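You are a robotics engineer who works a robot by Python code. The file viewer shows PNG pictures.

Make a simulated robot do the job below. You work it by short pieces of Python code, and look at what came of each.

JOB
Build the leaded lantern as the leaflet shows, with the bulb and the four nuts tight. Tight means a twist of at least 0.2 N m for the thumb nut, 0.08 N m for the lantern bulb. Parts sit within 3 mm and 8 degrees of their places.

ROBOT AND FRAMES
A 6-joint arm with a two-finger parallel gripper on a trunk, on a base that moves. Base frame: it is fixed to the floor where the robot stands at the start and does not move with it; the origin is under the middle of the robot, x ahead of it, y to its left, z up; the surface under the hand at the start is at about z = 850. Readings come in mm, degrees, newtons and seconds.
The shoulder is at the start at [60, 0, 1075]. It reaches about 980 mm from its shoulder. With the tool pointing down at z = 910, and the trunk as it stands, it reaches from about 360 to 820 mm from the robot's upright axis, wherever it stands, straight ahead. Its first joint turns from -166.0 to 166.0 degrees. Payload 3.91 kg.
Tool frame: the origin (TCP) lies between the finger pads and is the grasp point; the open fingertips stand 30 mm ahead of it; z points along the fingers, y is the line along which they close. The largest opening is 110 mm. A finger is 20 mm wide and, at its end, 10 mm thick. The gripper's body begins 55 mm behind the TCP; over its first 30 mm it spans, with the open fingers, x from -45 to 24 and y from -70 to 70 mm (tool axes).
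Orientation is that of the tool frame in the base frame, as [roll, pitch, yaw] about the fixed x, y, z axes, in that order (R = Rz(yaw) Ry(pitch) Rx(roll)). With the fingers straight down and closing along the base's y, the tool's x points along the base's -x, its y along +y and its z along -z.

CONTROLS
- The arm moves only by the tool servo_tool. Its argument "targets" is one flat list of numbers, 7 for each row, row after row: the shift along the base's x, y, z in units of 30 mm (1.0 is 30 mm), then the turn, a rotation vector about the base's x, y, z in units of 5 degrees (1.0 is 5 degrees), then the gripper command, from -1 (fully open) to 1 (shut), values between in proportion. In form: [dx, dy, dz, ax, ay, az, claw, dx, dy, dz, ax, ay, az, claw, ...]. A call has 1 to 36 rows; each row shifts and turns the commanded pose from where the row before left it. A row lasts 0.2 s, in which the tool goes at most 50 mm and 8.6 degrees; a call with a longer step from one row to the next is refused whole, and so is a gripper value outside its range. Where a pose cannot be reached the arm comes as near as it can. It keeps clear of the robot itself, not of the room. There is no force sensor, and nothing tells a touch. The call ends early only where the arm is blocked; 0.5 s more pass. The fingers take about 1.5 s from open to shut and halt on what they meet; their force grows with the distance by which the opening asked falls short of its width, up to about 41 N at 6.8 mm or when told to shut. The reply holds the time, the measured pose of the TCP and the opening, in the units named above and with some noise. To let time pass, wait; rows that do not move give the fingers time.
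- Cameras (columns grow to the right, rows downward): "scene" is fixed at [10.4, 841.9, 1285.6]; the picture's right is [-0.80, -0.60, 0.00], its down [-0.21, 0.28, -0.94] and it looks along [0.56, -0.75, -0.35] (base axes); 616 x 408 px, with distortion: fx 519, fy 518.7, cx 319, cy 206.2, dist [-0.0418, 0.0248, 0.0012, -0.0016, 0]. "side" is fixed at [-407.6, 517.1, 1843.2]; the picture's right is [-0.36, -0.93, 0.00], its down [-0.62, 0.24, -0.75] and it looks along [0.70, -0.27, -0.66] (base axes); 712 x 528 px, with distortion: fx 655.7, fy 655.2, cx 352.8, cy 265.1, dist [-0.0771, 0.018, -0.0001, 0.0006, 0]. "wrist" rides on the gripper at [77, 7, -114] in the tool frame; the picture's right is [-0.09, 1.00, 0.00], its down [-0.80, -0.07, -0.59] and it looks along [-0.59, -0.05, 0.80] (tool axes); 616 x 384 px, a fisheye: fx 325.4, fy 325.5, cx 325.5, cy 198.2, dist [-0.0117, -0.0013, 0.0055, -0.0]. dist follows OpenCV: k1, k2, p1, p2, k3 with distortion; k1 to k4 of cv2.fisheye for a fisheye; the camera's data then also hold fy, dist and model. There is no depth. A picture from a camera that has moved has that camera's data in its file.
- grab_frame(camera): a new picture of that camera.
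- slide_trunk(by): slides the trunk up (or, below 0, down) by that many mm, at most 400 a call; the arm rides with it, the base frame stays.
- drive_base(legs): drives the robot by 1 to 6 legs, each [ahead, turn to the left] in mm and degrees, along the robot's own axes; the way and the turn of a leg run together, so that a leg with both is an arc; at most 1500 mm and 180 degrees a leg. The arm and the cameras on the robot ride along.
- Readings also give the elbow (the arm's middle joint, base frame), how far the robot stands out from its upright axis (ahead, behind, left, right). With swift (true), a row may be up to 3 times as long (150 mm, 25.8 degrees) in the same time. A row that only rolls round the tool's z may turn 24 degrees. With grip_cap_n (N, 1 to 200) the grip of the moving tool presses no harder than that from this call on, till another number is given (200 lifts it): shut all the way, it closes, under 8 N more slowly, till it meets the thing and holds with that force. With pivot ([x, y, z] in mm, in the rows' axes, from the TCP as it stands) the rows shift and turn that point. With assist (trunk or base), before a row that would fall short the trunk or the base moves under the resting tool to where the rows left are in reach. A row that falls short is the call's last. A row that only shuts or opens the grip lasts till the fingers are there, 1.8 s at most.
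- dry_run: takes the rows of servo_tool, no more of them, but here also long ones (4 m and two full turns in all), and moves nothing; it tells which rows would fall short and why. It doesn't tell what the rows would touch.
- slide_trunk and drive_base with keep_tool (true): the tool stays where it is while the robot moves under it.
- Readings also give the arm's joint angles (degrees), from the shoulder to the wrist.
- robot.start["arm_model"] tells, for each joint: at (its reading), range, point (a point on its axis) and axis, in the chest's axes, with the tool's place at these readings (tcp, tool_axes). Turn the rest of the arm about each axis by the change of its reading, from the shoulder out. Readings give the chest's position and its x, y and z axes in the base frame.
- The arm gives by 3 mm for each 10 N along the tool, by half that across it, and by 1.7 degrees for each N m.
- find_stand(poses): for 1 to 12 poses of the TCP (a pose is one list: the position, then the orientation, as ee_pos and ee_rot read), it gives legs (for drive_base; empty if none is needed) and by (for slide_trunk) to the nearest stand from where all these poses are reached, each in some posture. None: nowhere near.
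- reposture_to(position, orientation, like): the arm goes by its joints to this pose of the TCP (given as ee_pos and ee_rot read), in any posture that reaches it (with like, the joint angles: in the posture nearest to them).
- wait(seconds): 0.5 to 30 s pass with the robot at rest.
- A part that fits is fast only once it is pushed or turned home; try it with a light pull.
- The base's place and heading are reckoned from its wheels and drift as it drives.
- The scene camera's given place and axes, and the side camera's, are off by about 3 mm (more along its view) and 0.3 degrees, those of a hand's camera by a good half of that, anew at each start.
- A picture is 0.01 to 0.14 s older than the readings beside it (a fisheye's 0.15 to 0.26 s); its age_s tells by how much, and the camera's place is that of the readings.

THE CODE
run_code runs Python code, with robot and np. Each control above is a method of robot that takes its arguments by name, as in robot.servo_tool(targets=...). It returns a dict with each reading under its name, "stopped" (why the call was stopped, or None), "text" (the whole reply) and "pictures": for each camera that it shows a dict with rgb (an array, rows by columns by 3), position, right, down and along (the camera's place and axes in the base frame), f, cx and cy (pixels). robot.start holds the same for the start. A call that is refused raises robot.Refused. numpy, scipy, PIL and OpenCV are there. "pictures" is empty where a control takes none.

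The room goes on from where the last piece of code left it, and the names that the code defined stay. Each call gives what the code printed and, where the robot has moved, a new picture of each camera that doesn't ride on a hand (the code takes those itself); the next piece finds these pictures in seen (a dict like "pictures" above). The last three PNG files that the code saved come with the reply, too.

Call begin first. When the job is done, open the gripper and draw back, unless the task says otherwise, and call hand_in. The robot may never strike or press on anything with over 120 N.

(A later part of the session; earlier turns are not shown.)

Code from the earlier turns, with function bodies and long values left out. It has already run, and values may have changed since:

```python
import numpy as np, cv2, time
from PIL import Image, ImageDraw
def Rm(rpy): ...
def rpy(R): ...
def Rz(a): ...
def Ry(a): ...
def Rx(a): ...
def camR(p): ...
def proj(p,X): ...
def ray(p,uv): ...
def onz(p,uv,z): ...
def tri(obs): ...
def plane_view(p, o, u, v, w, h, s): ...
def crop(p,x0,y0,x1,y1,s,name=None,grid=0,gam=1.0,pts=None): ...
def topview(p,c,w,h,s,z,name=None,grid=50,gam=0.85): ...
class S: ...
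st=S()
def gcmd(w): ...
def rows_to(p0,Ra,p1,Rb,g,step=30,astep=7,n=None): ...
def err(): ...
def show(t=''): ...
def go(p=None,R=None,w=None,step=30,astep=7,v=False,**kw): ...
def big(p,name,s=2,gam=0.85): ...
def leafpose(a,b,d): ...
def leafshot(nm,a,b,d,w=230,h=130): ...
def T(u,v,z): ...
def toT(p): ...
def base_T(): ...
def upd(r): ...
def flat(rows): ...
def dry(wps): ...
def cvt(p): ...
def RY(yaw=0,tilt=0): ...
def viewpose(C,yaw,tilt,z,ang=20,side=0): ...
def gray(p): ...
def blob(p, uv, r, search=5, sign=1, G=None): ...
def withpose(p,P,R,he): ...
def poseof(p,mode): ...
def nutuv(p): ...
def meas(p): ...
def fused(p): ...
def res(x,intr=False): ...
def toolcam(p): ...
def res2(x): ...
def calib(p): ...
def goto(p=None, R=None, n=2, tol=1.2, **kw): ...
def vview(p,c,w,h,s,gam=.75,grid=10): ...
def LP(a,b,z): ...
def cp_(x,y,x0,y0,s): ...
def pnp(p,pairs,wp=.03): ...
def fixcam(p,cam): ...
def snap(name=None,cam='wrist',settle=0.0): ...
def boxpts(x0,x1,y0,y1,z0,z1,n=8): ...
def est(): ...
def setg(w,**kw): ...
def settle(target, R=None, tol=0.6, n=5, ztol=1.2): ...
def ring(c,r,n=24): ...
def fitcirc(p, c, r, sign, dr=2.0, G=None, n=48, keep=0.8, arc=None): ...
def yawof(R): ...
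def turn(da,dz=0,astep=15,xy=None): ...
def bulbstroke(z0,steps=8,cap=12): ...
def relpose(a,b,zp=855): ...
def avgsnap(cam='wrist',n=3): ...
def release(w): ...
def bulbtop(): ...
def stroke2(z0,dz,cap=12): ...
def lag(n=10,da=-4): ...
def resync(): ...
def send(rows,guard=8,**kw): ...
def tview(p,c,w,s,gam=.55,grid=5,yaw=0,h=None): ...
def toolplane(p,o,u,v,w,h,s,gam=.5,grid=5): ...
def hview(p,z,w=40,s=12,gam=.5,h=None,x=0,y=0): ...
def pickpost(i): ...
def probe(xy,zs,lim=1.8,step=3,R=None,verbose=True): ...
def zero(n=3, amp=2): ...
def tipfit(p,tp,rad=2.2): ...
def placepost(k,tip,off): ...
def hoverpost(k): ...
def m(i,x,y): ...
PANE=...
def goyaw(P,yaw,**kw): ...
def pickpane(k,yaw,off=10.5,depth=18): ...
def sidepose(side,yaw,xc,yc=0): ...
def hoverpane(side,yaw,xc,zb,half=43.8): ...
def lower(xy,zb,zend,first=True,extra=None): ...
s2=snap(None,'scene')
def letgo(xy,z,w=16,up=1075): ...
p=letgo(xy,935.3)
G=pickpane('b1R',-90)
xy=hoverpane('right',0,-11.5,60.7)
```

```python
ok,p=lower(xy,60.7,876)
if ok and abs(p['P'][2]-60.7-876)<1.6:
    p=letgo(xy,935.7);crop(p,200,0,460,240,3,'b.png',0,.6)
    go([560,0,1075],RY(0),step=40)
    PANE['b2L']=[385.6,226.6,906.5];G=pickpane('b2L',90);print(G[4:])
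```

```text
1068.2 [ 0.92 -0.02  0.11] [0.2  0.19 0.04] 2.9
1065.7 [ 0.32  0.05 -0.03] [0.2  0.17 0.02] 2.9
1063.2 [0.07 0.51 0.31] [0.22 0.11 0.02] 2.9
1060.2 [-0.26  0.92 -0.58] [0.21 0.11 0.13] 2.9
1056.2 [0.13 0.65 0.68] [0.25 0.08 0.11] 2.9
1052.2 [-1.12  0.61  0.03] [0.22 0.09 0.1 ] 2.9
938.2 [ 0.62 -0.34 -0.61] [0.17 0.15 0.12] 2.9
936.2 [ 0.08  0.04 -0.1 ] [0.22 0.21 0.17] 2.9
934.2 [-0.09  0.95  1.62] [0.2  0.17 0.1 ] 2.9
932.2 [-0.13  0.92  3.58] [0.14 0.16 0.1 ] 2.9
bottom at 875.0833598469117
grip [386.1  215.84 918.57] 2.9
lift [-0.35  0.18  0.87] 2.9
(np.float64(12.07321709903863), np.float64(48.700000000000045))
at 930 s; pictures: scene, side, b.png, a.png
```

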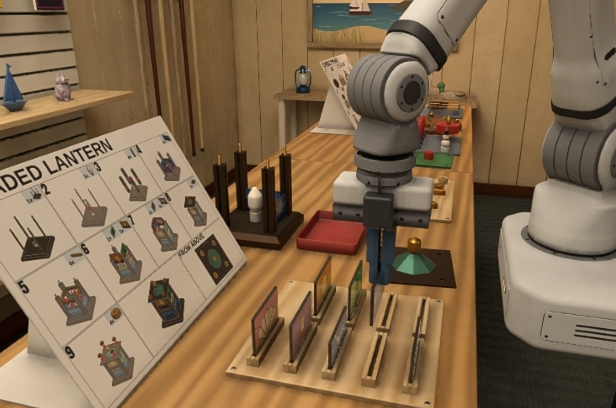

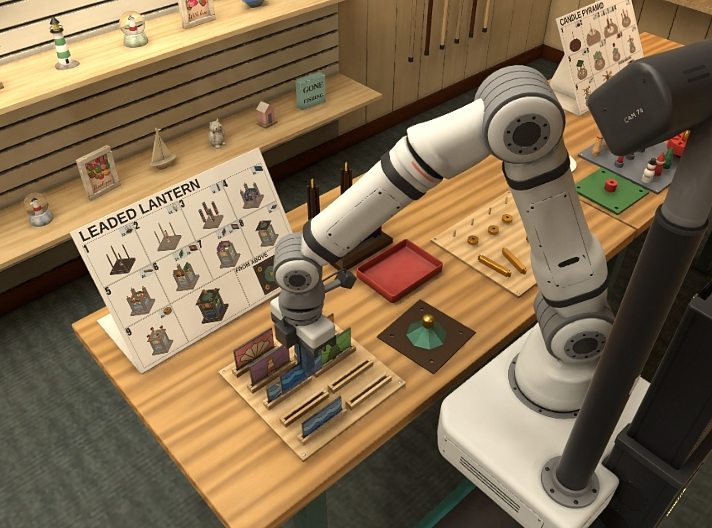

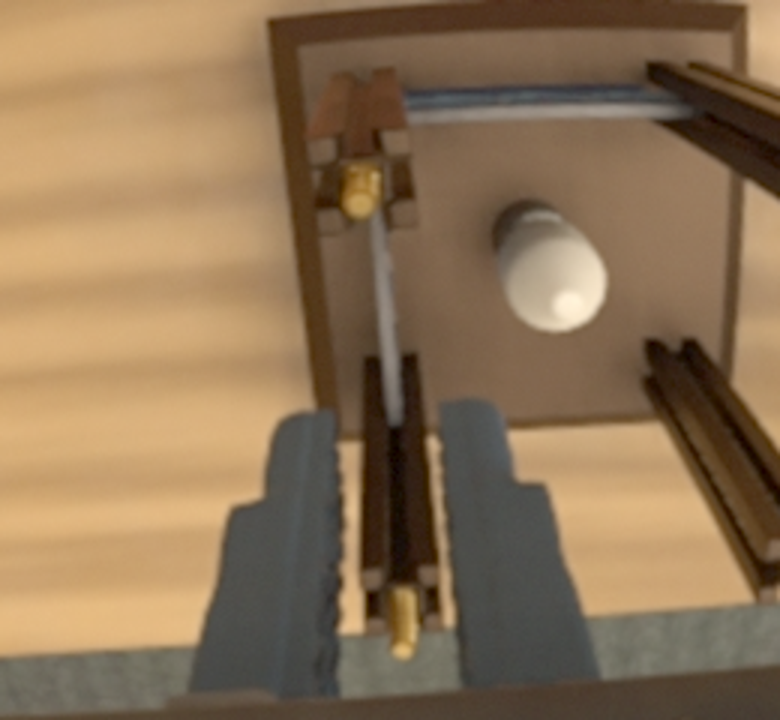

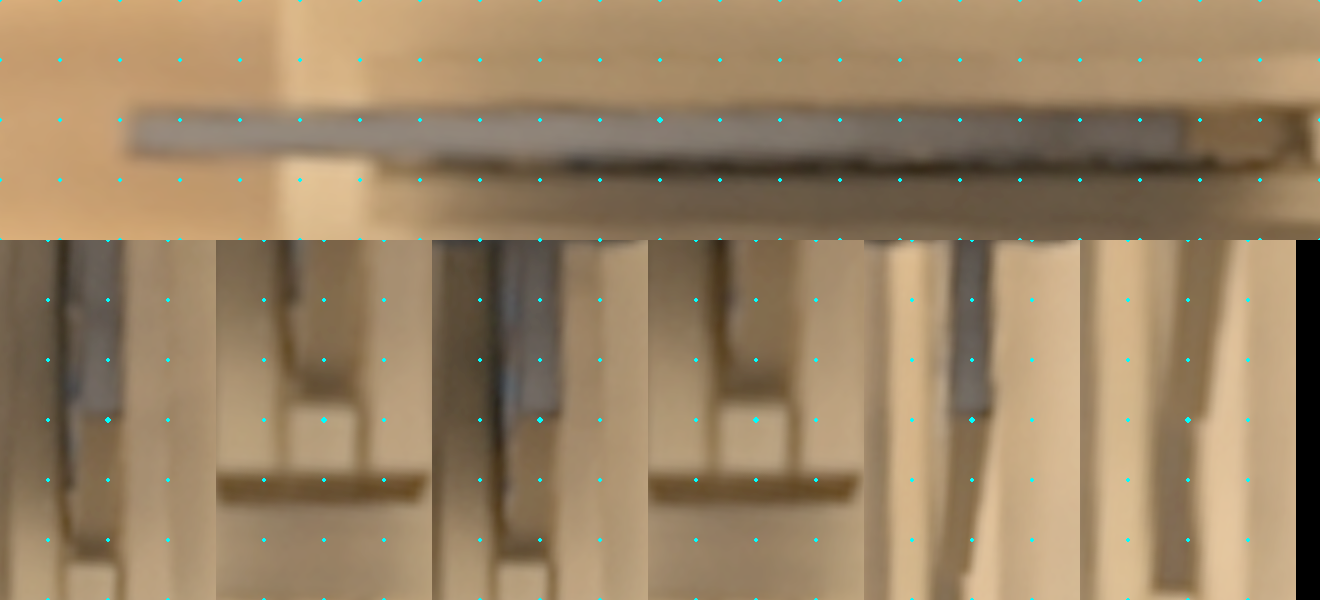

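```python
xy=hoverpane('left',0,-10.9,60.4)
```

```text
(array([0.5 , 0.42, 0.6 ]), array([-0.1 , -0.02, -0.03]))
hover [0.17 0.09] 1071.6337259043994
1 [-6.42 -0.02 -4.71]
-1 [ 5.98  0.02 -4.77]
at 941 s; pictures: scene, side, a.png
```

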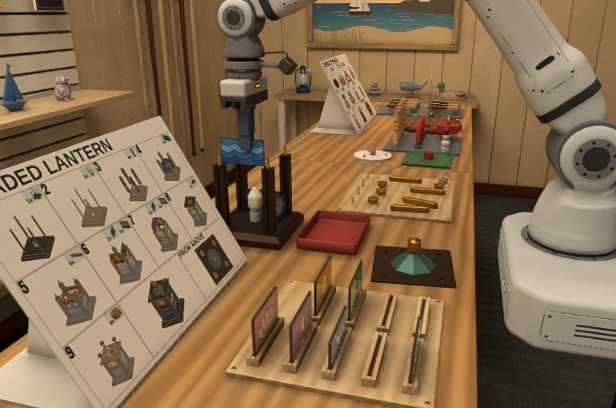

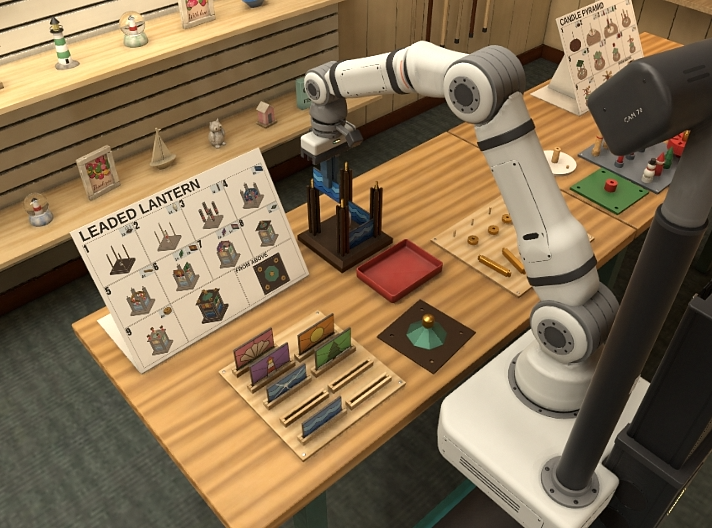

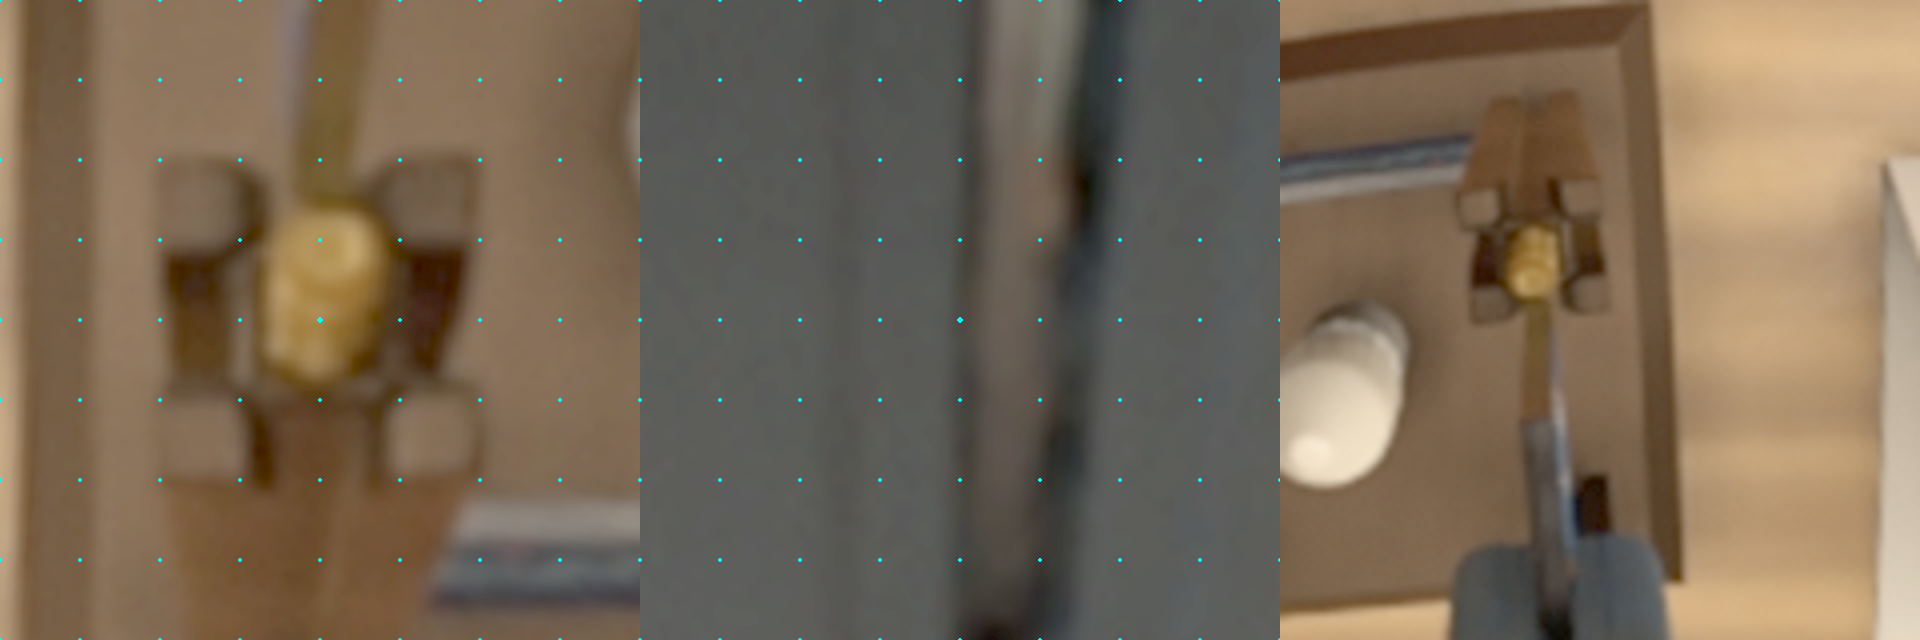

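```python
ok,p=lower(xy,60.4,876)
if ok and abs(p['P'][2]-60.4-876)<1.6:
    p=letgo(xy,935.5);crop(p,200,0,460,240,3,'b.png',0,.6)
    go([560,0,1075],RY(0),step=40)
    PANE['b1L']=[335.1,225.8,906.5];G=pickpane('b1L',-90);print(G[4:])
```

```text
1067.9 [-0.29 -0.26 -0.31] [-0.06  0.02 -0.03] 2.9
1065.4 [-0.39 -1.31 -0.29] [-0.13 -0.01  0.03] 2.9
1062.9 [ 0.13 -1.   -0.39] [-0.01 -0.01 -0.01] 2.9
1059.9 [-0.14 -0.32 -0.99] [-0.07 -0.01  0.05] 2.9
1055.9 [-0.59 -0.06 -0.39] [-0.06  0.06  0.04] 2.9
1051.9 [-0.77 -0.6  -1.09] [-0.07 -0.   -0.02] 2.9
937.9 [-1.15  0.2   0.88] [-0.05  0.03 -0.  ] 2.9
935.9 [-0.94 -0.22  0.76] [-0.01 -0.09 -0.01] 2.9
933.9 [-1.4  -0.42  2.79] [-0.11 -0.2  -0.01] 2.9
bottom at 876.2923829493938
grip [335.46 236.95 917.83] 3.1
lift [0.51 0.38 0.93] 3.1
(np.float64(11.325645977788895), np.float64(48.700000000000045))
at 999 s; pictures: scene, side, b.png, a.png
```

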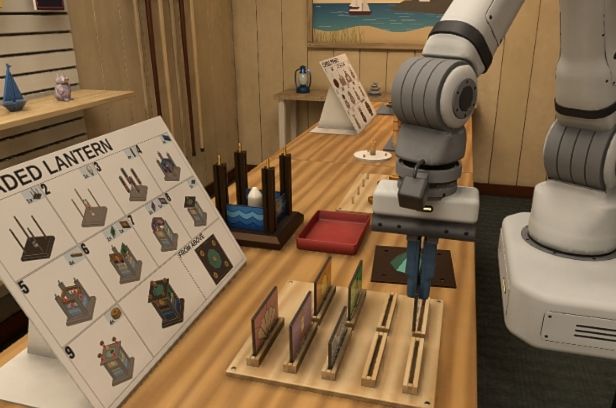

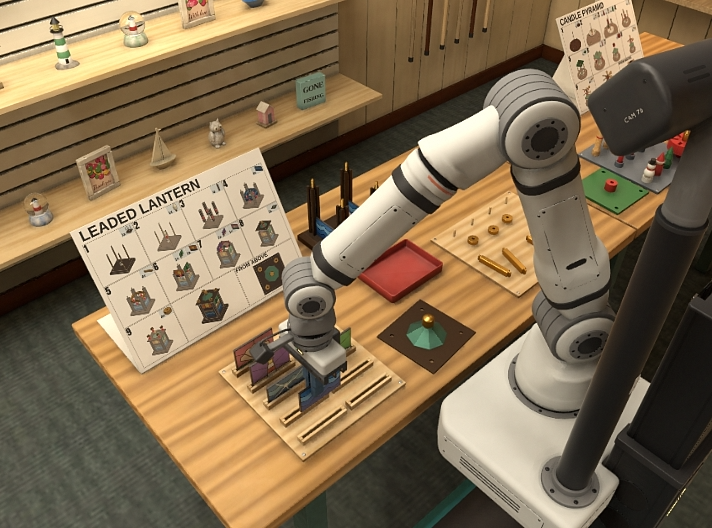

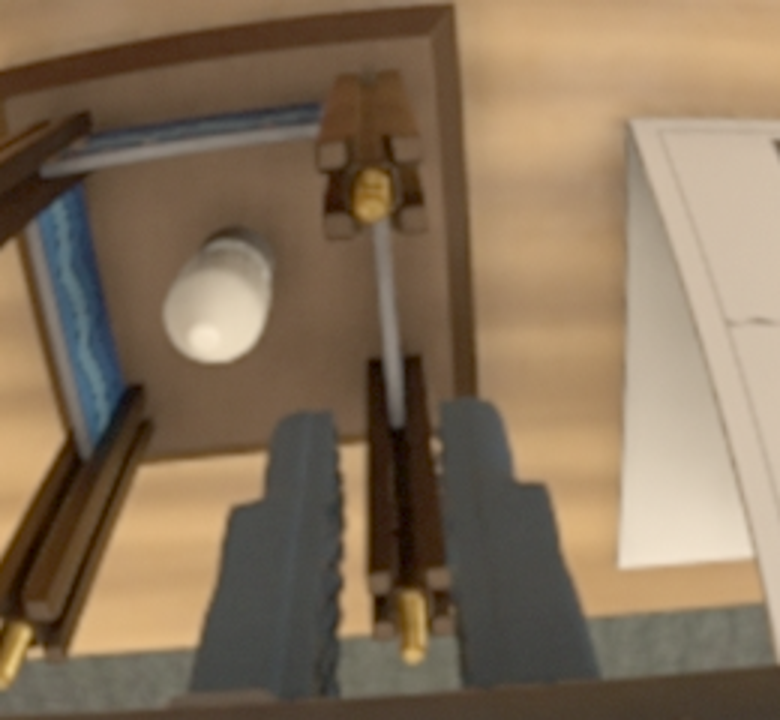

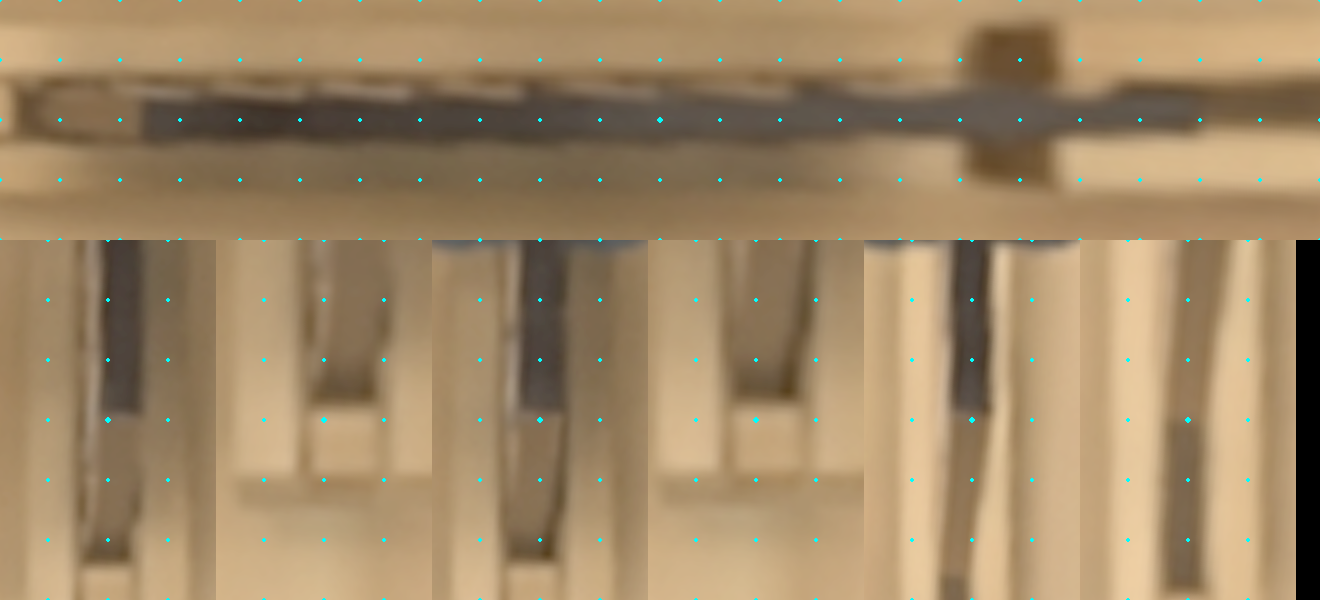

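```python
xy=hoverpane('back',90,-10.8,60.1)
```

```text
(array([ 1.13, -1.2 , -0.53]), array([ 0.  ,  0.35, -0.24]))
hover [-0.92 -0.2 ] 1071.0848399440492
1 [-6.21  0.68 -4.38]
-1 [ 6.19  1.02 -4.67]
at 1014 s; pictures: scene, side, a.png
```

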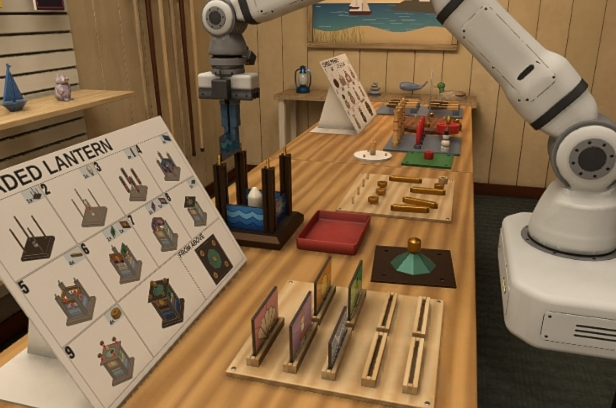

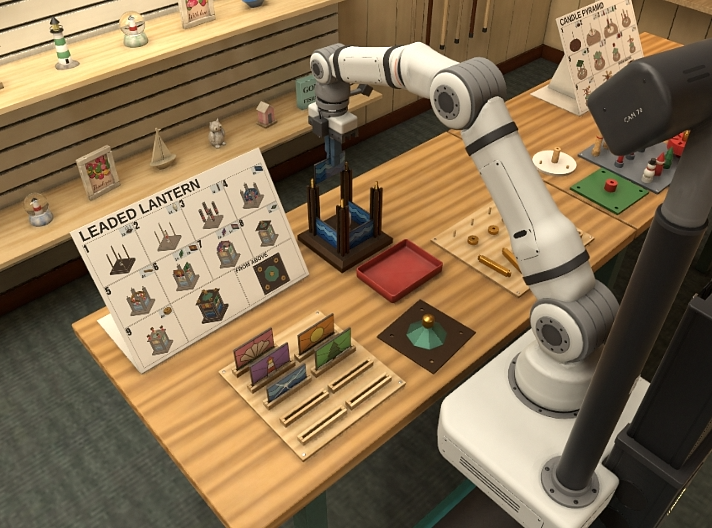

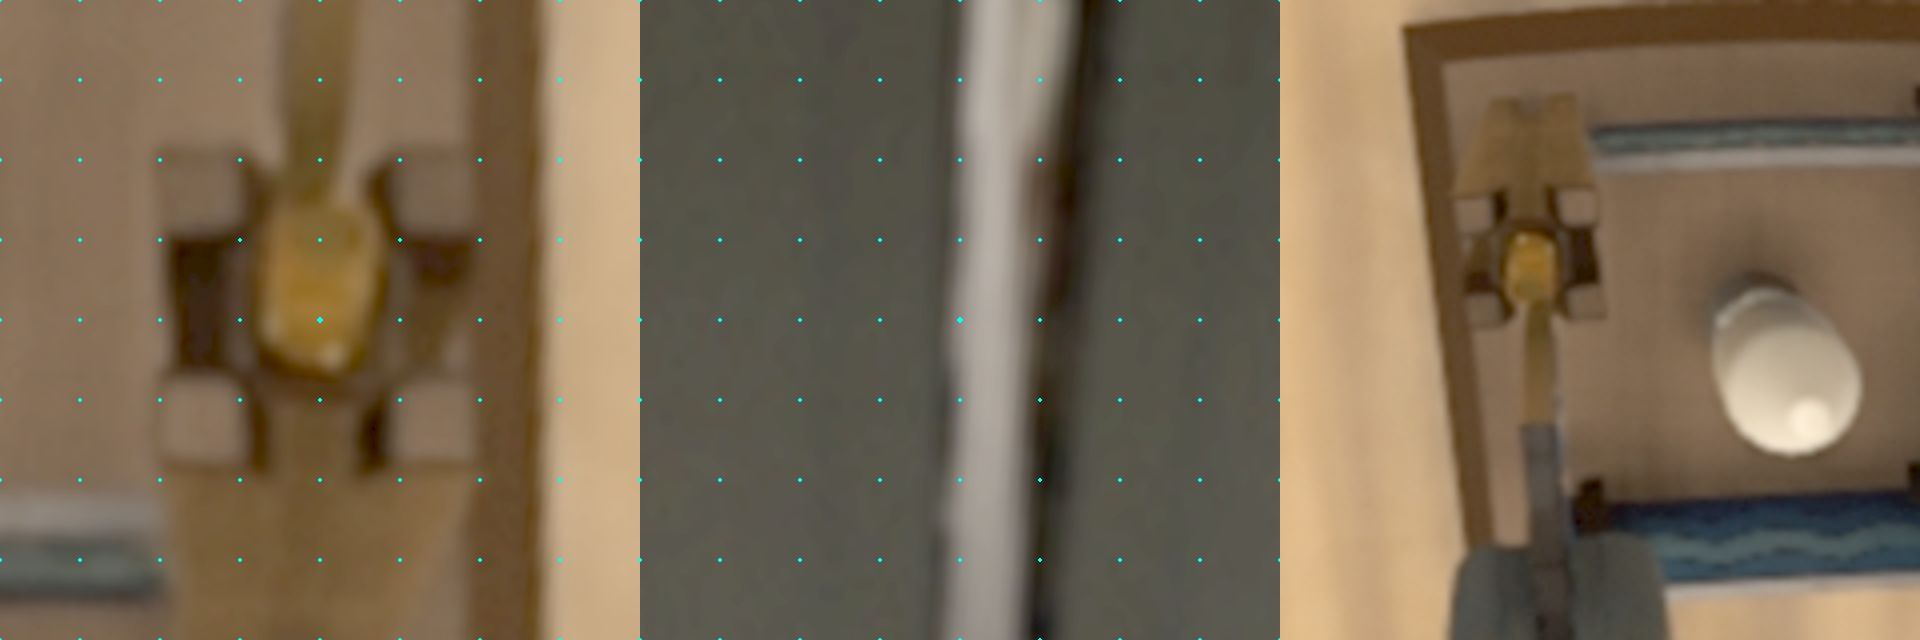

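```python
xy=xy+[0,.5]
ok,p=lower(xy,60.1,876)
if ok and abs(p['P'][2]-60.1-876)<1.6:
    p=letgo(xy,935.3);crop(p,200,0,460,240,3,'b.png',0,.6)
    go([560,-330,1075],RY(0),w=110,step=40,grip_cap_n=200)
    RV=[]
    for P,yaw in[((400,-390,985),0),((420,-500,985),0),((400,-420,985),90),((420,-400,985),-90)]:
        goyaw(P,yaw);RV.append(avgsnap(n=2))
    Image.fromarray(np.vstack([np.hstack([tview(p,[410,-450,871],280,3.4,.8,20,0,h=200) for p in RV[i:i+2]]) for i in(0,2)])).save('a.png')
```

```text
1067.6 [-1.46  0.37  1.5 ] [ 0.21 -0.08  0.24] 3.1
1065.1 [-0.79  0.43  1.01] [ 0.16 -0.08  0.26] 3.1
1062.6 [-0.28 -0.21  0.38] [ 0.19 -0.1   0.26] 3.1
1059.6 [-1.   -1.03  0.27] [ 0.16 -0.11  0.24] 3.1
1055.6 [-1.71  0.94 -0.32] [ 0.18 -0.13  0.22] 3.1
1051.6 [-1.84 -0.15 -1.03] [ 0.17 -0.13  0.26] 3.1
937.6 [-1.21  0.44  0.74] [ 0.2  -0.    0.27] 3.1
935.6 [-0.49 -1.53  0.93] [ 0.19 -0.07  0.24] 3.1
933.6 [-0.65 -0.15  2.81] [ 0.15 -0.14  0.28] 3.1
bottom at 876.3079865132678
at 1067 s; pictures: scene, side, b.png, a.png
```

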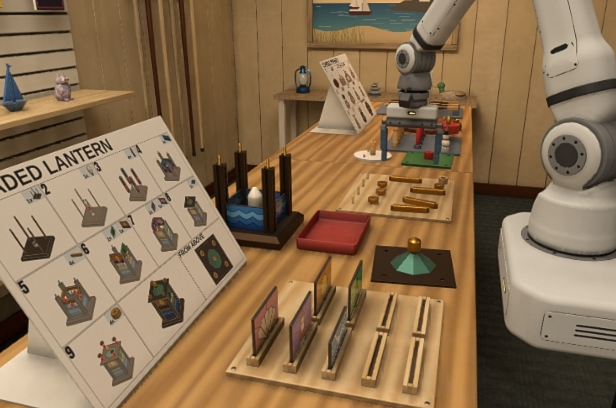

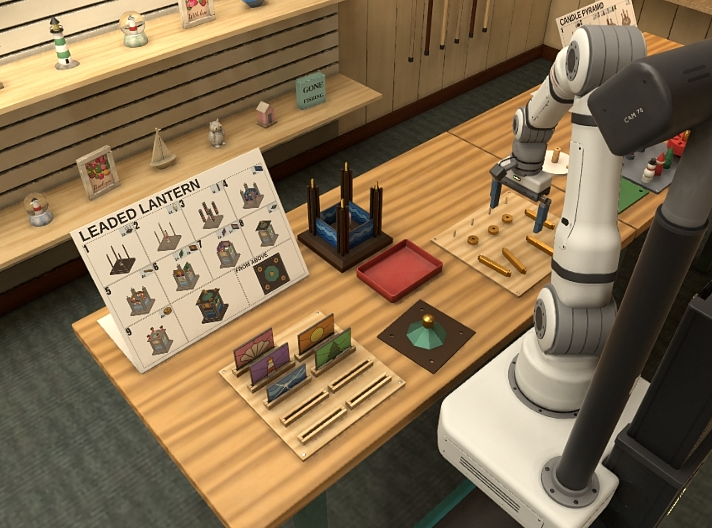

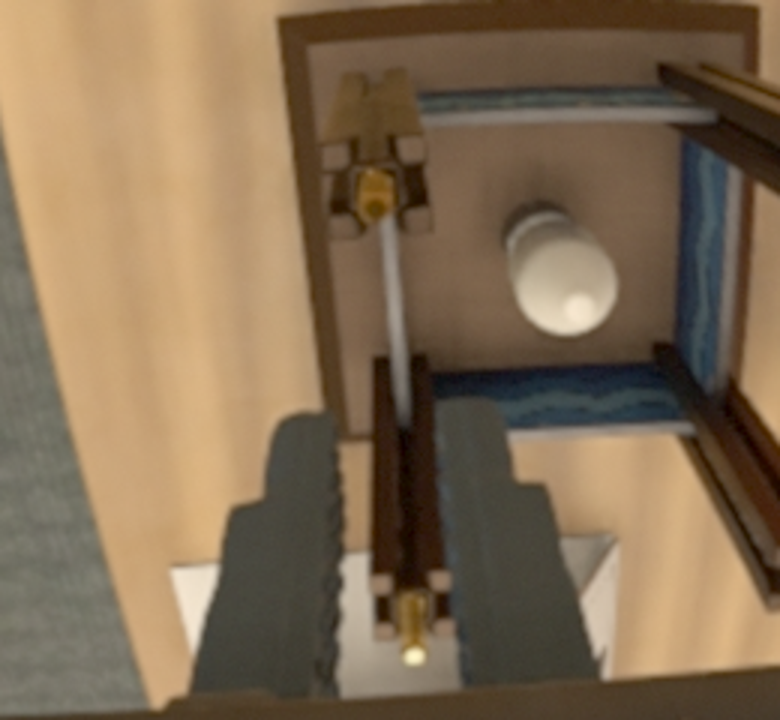

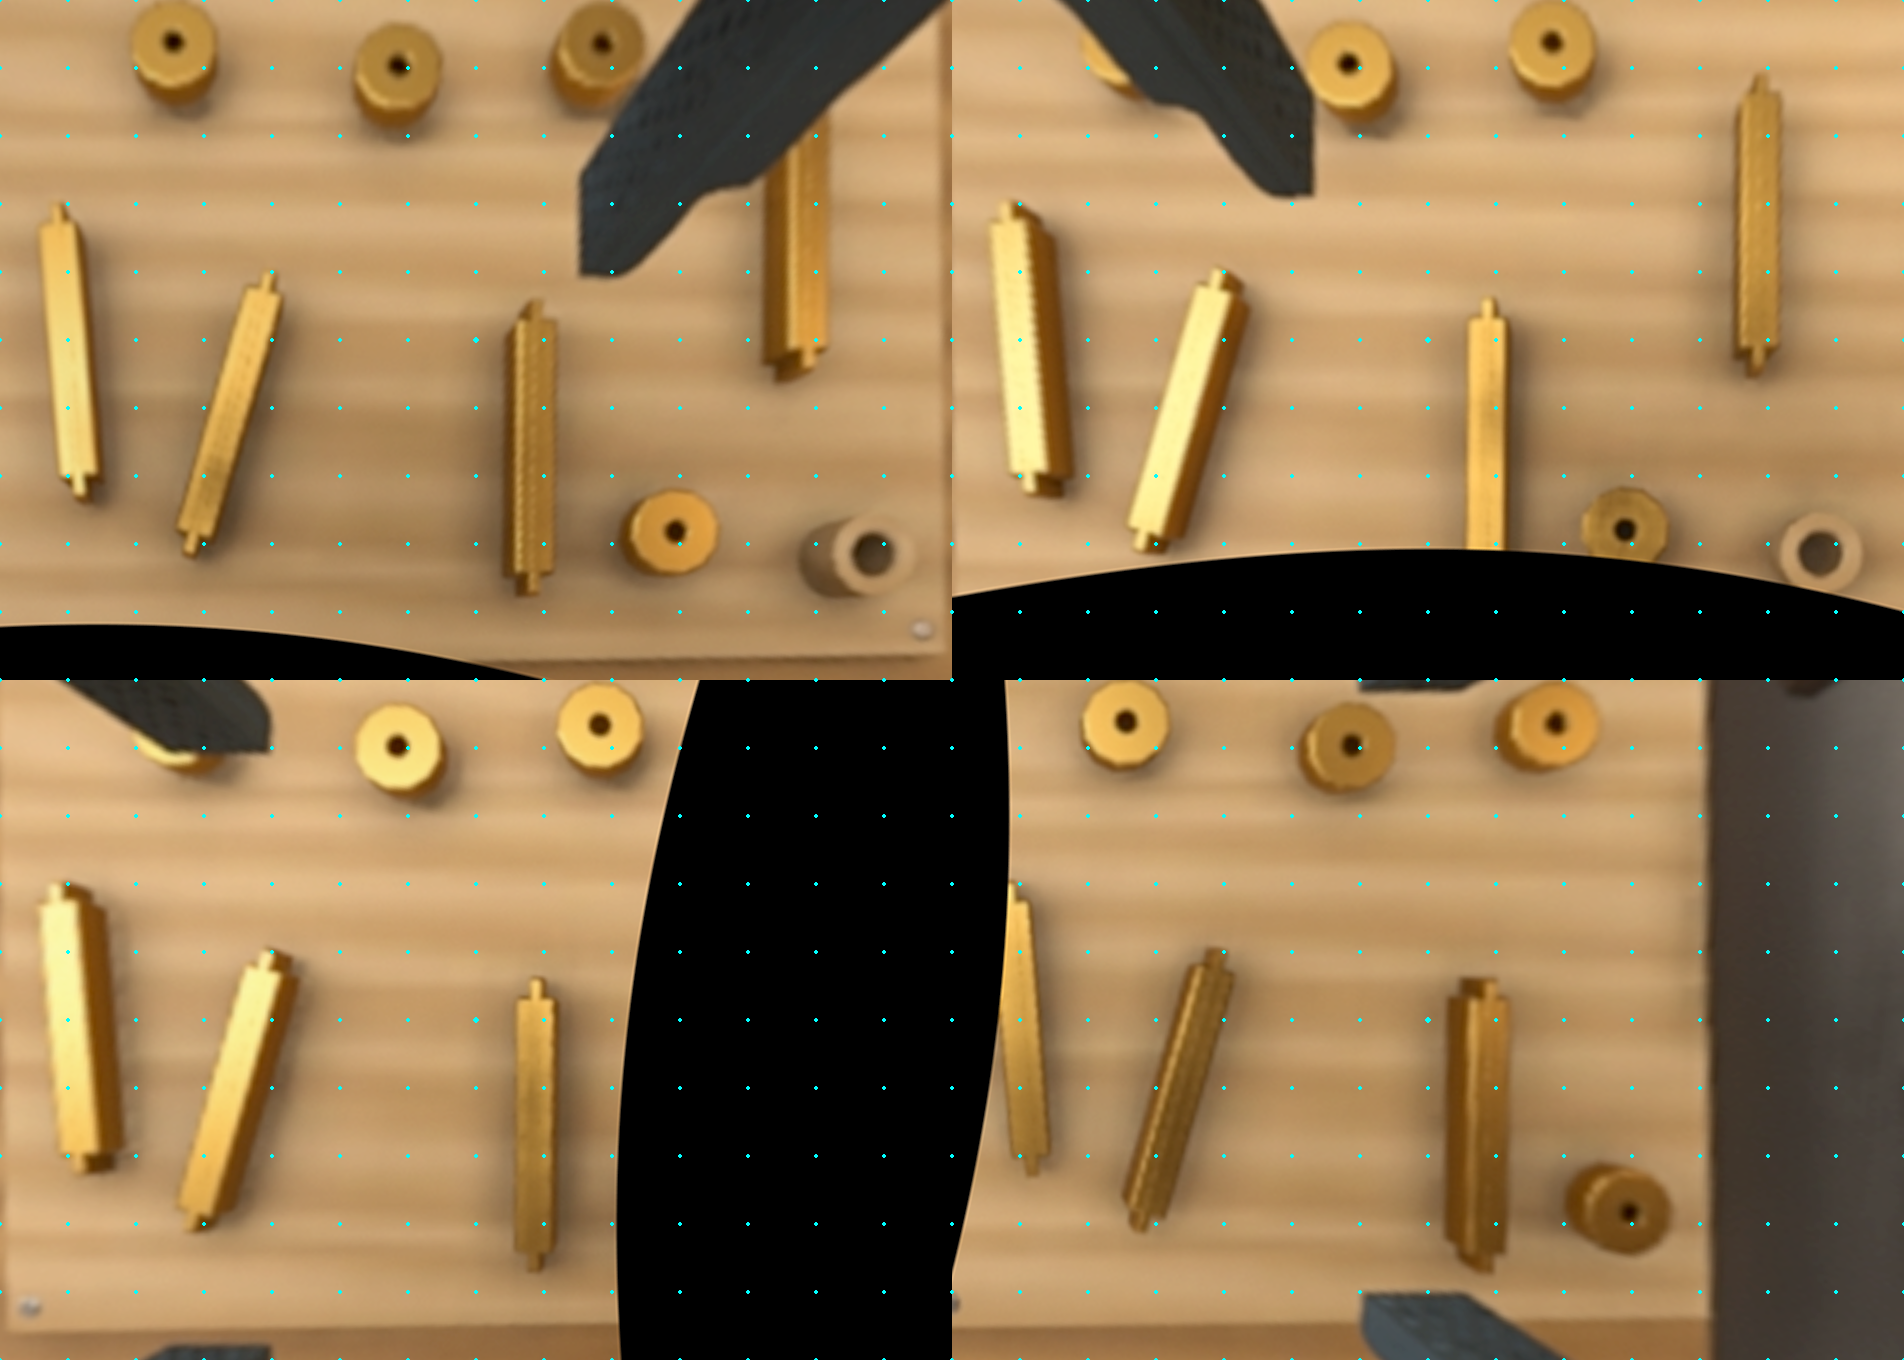

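```python
RAIL=[[407.2,-330.4,4.1],[388.5,-377.5,-16],[379.4,-467.7,-.4],[445,-547.5,-.6]]
go(R=RY(0));
P=[400,-345,925]
print(dry([((400,-345,985),RY(90,35)),(P,RY(90,35))]))
go([400,-345,985],RY(90,35));go(P,step=15);p=avgsnap(n=3);go([400,-345,985])
c=np.array([407.2,-330.4,865]);d=Rz(4.1)@[1,0,0];n_=Rz(4.1)@[0,1,0]
crop(p,150,0,520,240,4,'a.png',0,.8)
a=plane_view(p,c-6*n_,d,[0,0,-1],110,40,12);im=Image.fromarray(a);dr=ImageDraw.Draw(im)
for z in range(850,885,5):
    Y=(865-z)*12+240;dr.text((2,Y-5),str(z),fill=(0,255,255))
    for x in range(-50,51,5): dr.ellipse([x*12+659,Y-1,x*12+661,Y+1],fill=(0,255,255))
im.save('b.png')
```

```text
every row is in reach
at 1076 s; pictures: scene, side, a.png, b.png
```

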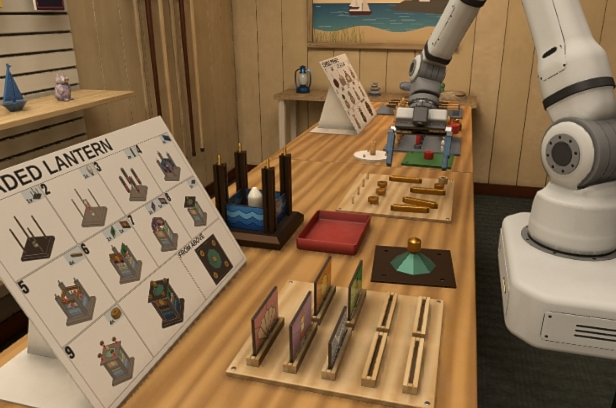

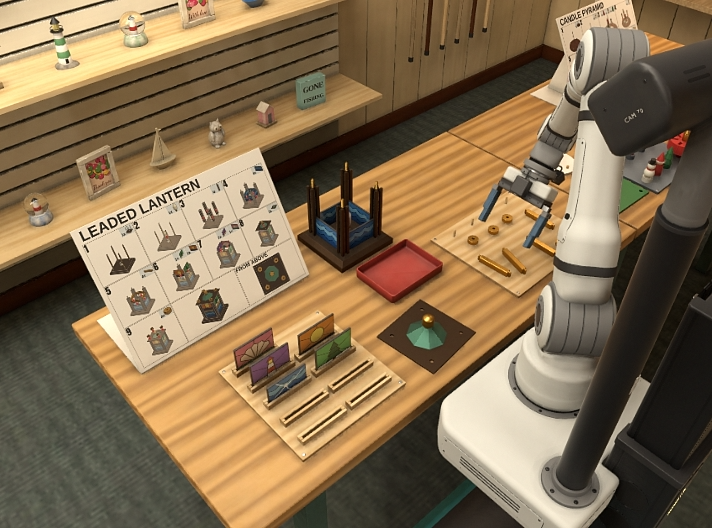

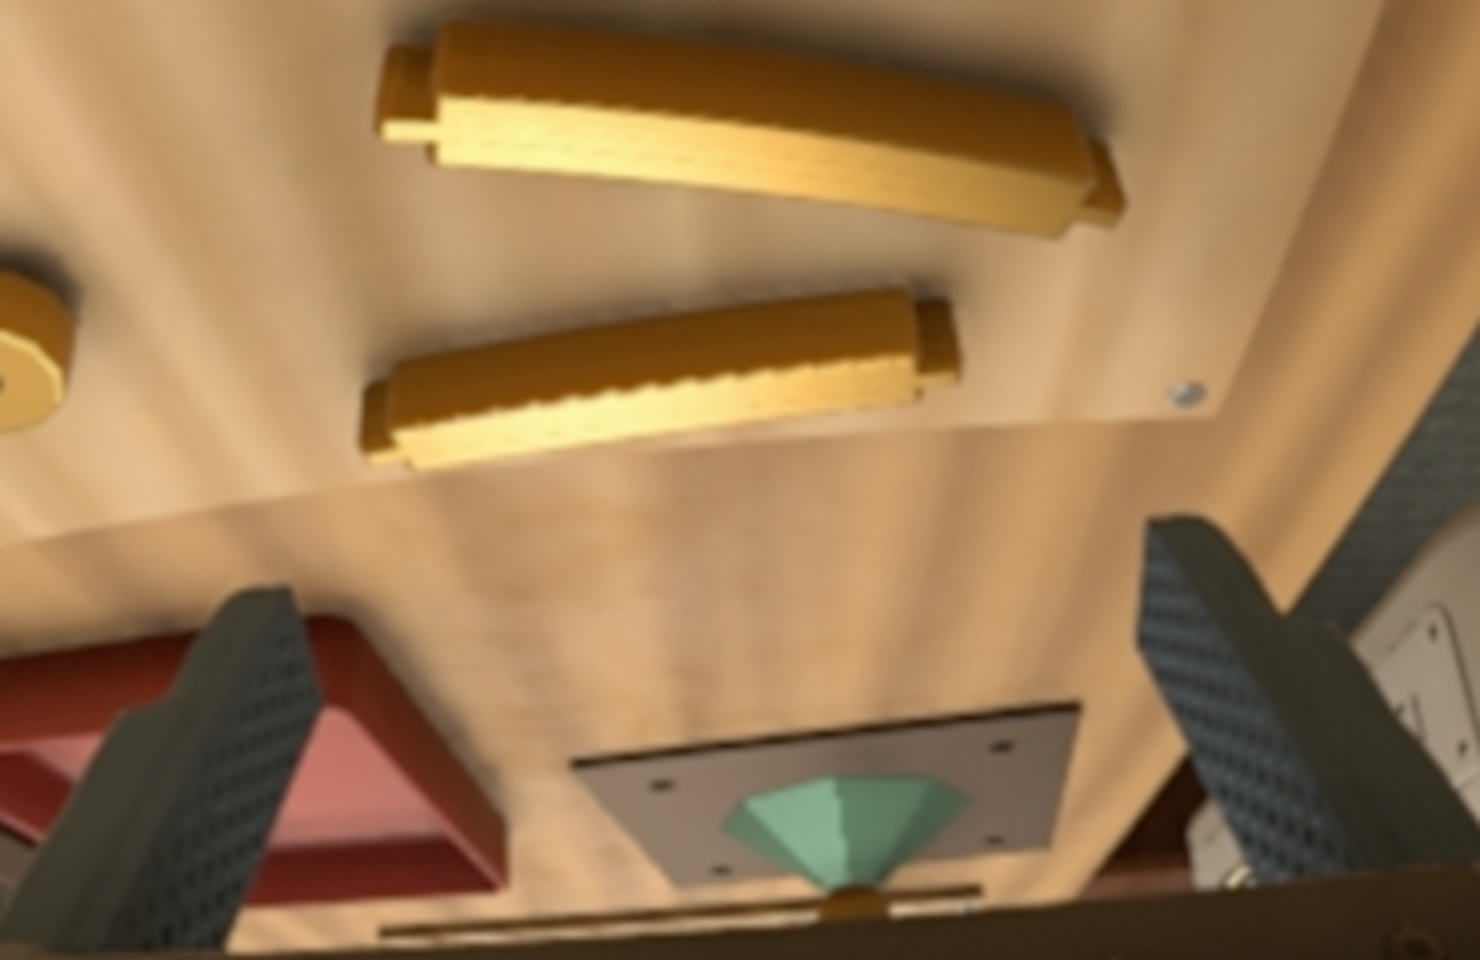

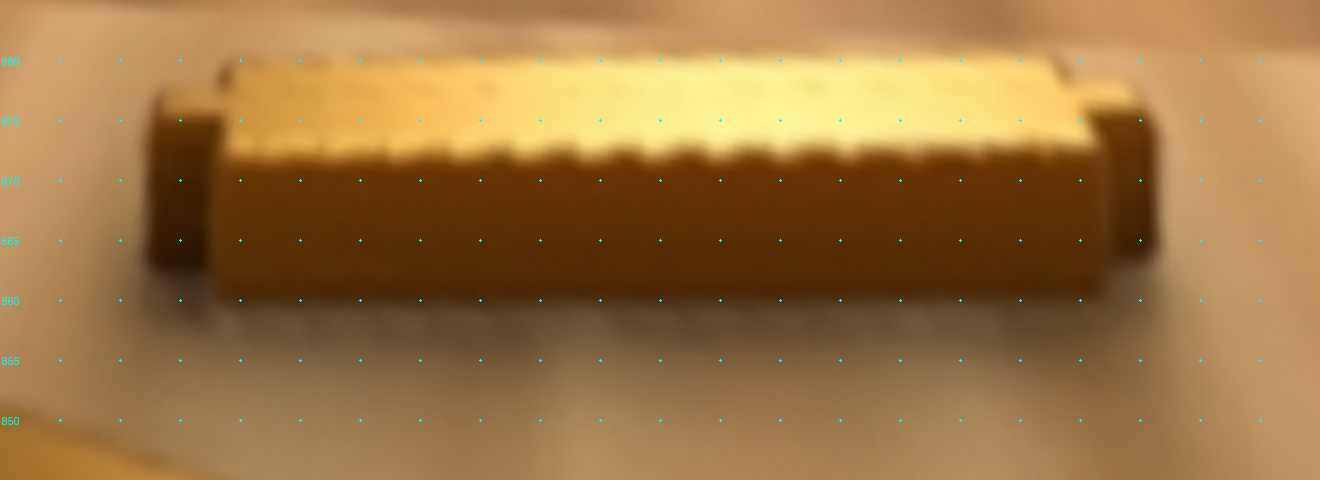

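```python
def pickrail(i,off=10.5):
    u,v,yaw=RAIL[i];c=np.array([u,v,871.6]);R=RY(yaw);P=c+R[:,0]*off
    go([st.cp[0],st.cp[1],max(st.cp[2],985)]);goyaw([P[0],P[1],985],yaw,w=32,step=40,grip_cap_n=200)
    h=settle([P[0],P[1],925],tol=.9);h=avgsnap(n=2)
    z=890.8;go([P[0],P[1],z+3],step=10);a=settle([P[0],P[1],z],tol=.8,ztol=.8);a=avgsnap(n=2)
    setg(0,grip_cap_n=30);b=avgsnap(n=2);print('grip',b['P'],st.w)
    go(st.cp+[0,0,10],step=4);go(st.cp+[0,0,60],step=15);d=avgsnap(n=2);print('lift',d['P']-st.cp,st.w)
    zt=b['P'][2]-c[2]
    top=tview(h,c,110,12,.9,5,yaw+90,h=24)
    rows=[np.hstack([hview(p,zt,36,12,.9,h=30,x=43.3-off) for p in(a,b,d)])]
    rows[0]=np.pad(rows[0],((0,0),(0,top.shape[1]-rows[0].shape[1]),(0,0)))
    Image.fromarray(np.vstack([top]+rows)).save('a.png');return h,a,b,d,zt,b['P'][2]-857.8
go([400,-340,1000],RY(20))
G=pickrail(0);print(G[4:]);crop(G[3],230,0,430,240,3,'b.png',0,.8)
```

```text
grip [ 395.69 -330.32  890.73] 10.9
lift [0.12 0.77 1.5 ] 10.9
(np.float64(19.128794127674496), np.float64(32.928794127674564))
at 1095 s; pictures: scene, side, a.png, b.png
```

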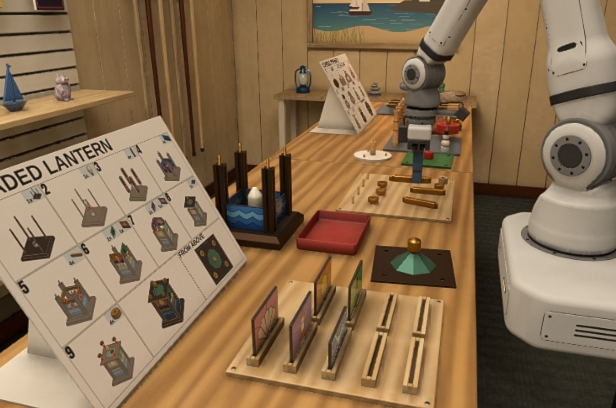

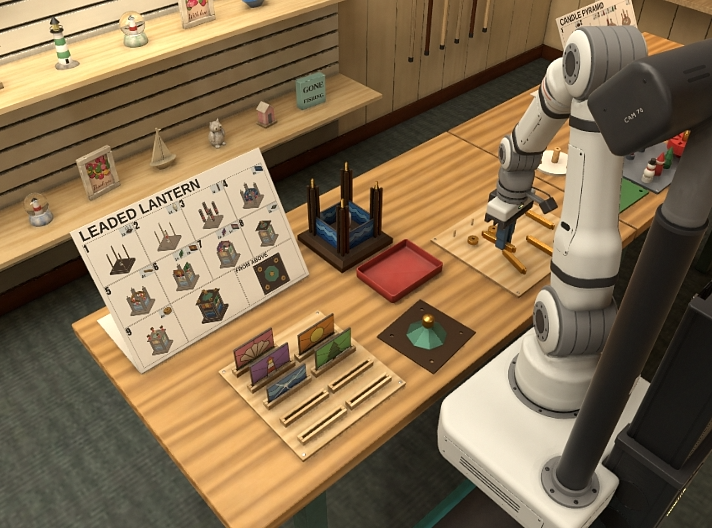

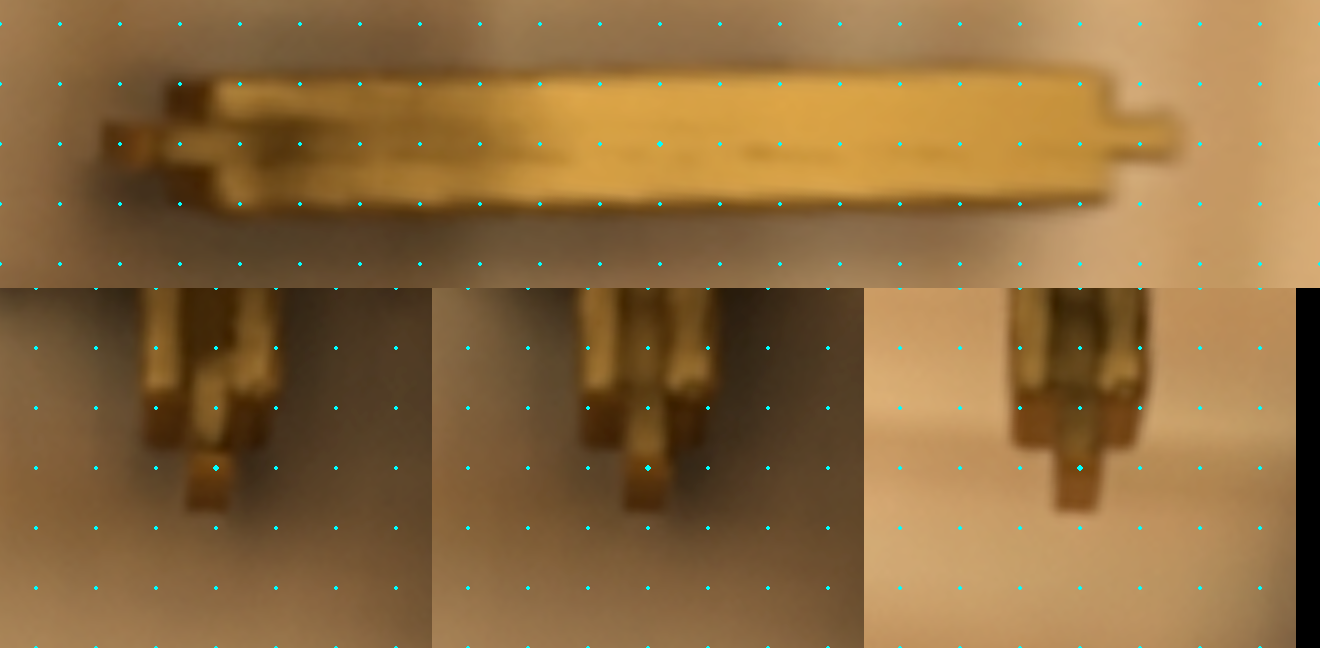

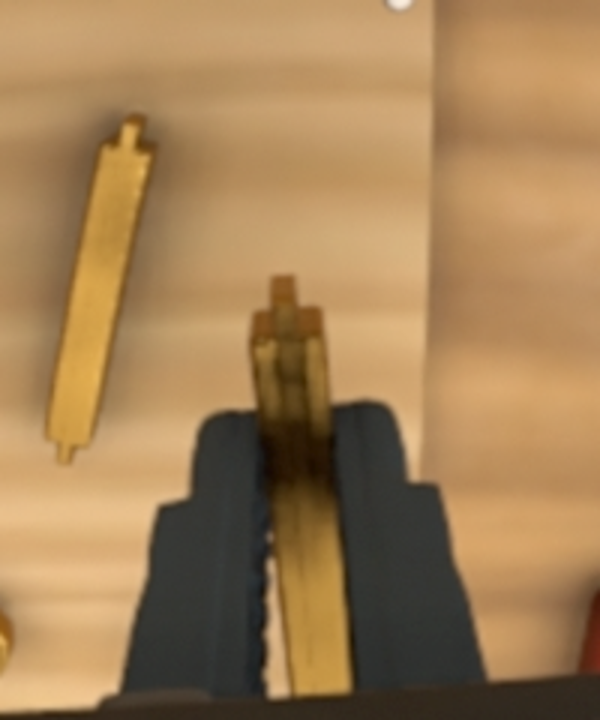

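```python
xy=hoverpane('front',90,-11.1,32.9,42.7)
```

```text
(array([-0.27, -0.58,  0.38]), array([-0.21,  0.01,  0.1 ]))
hover [-0.98  0.08] 1043.918804202323
1 [-7.28  0.91 -4.63]
-1 [ 7.32  1.1  -4.34]
at 1107 s; pictures: scene, side, a.png
```

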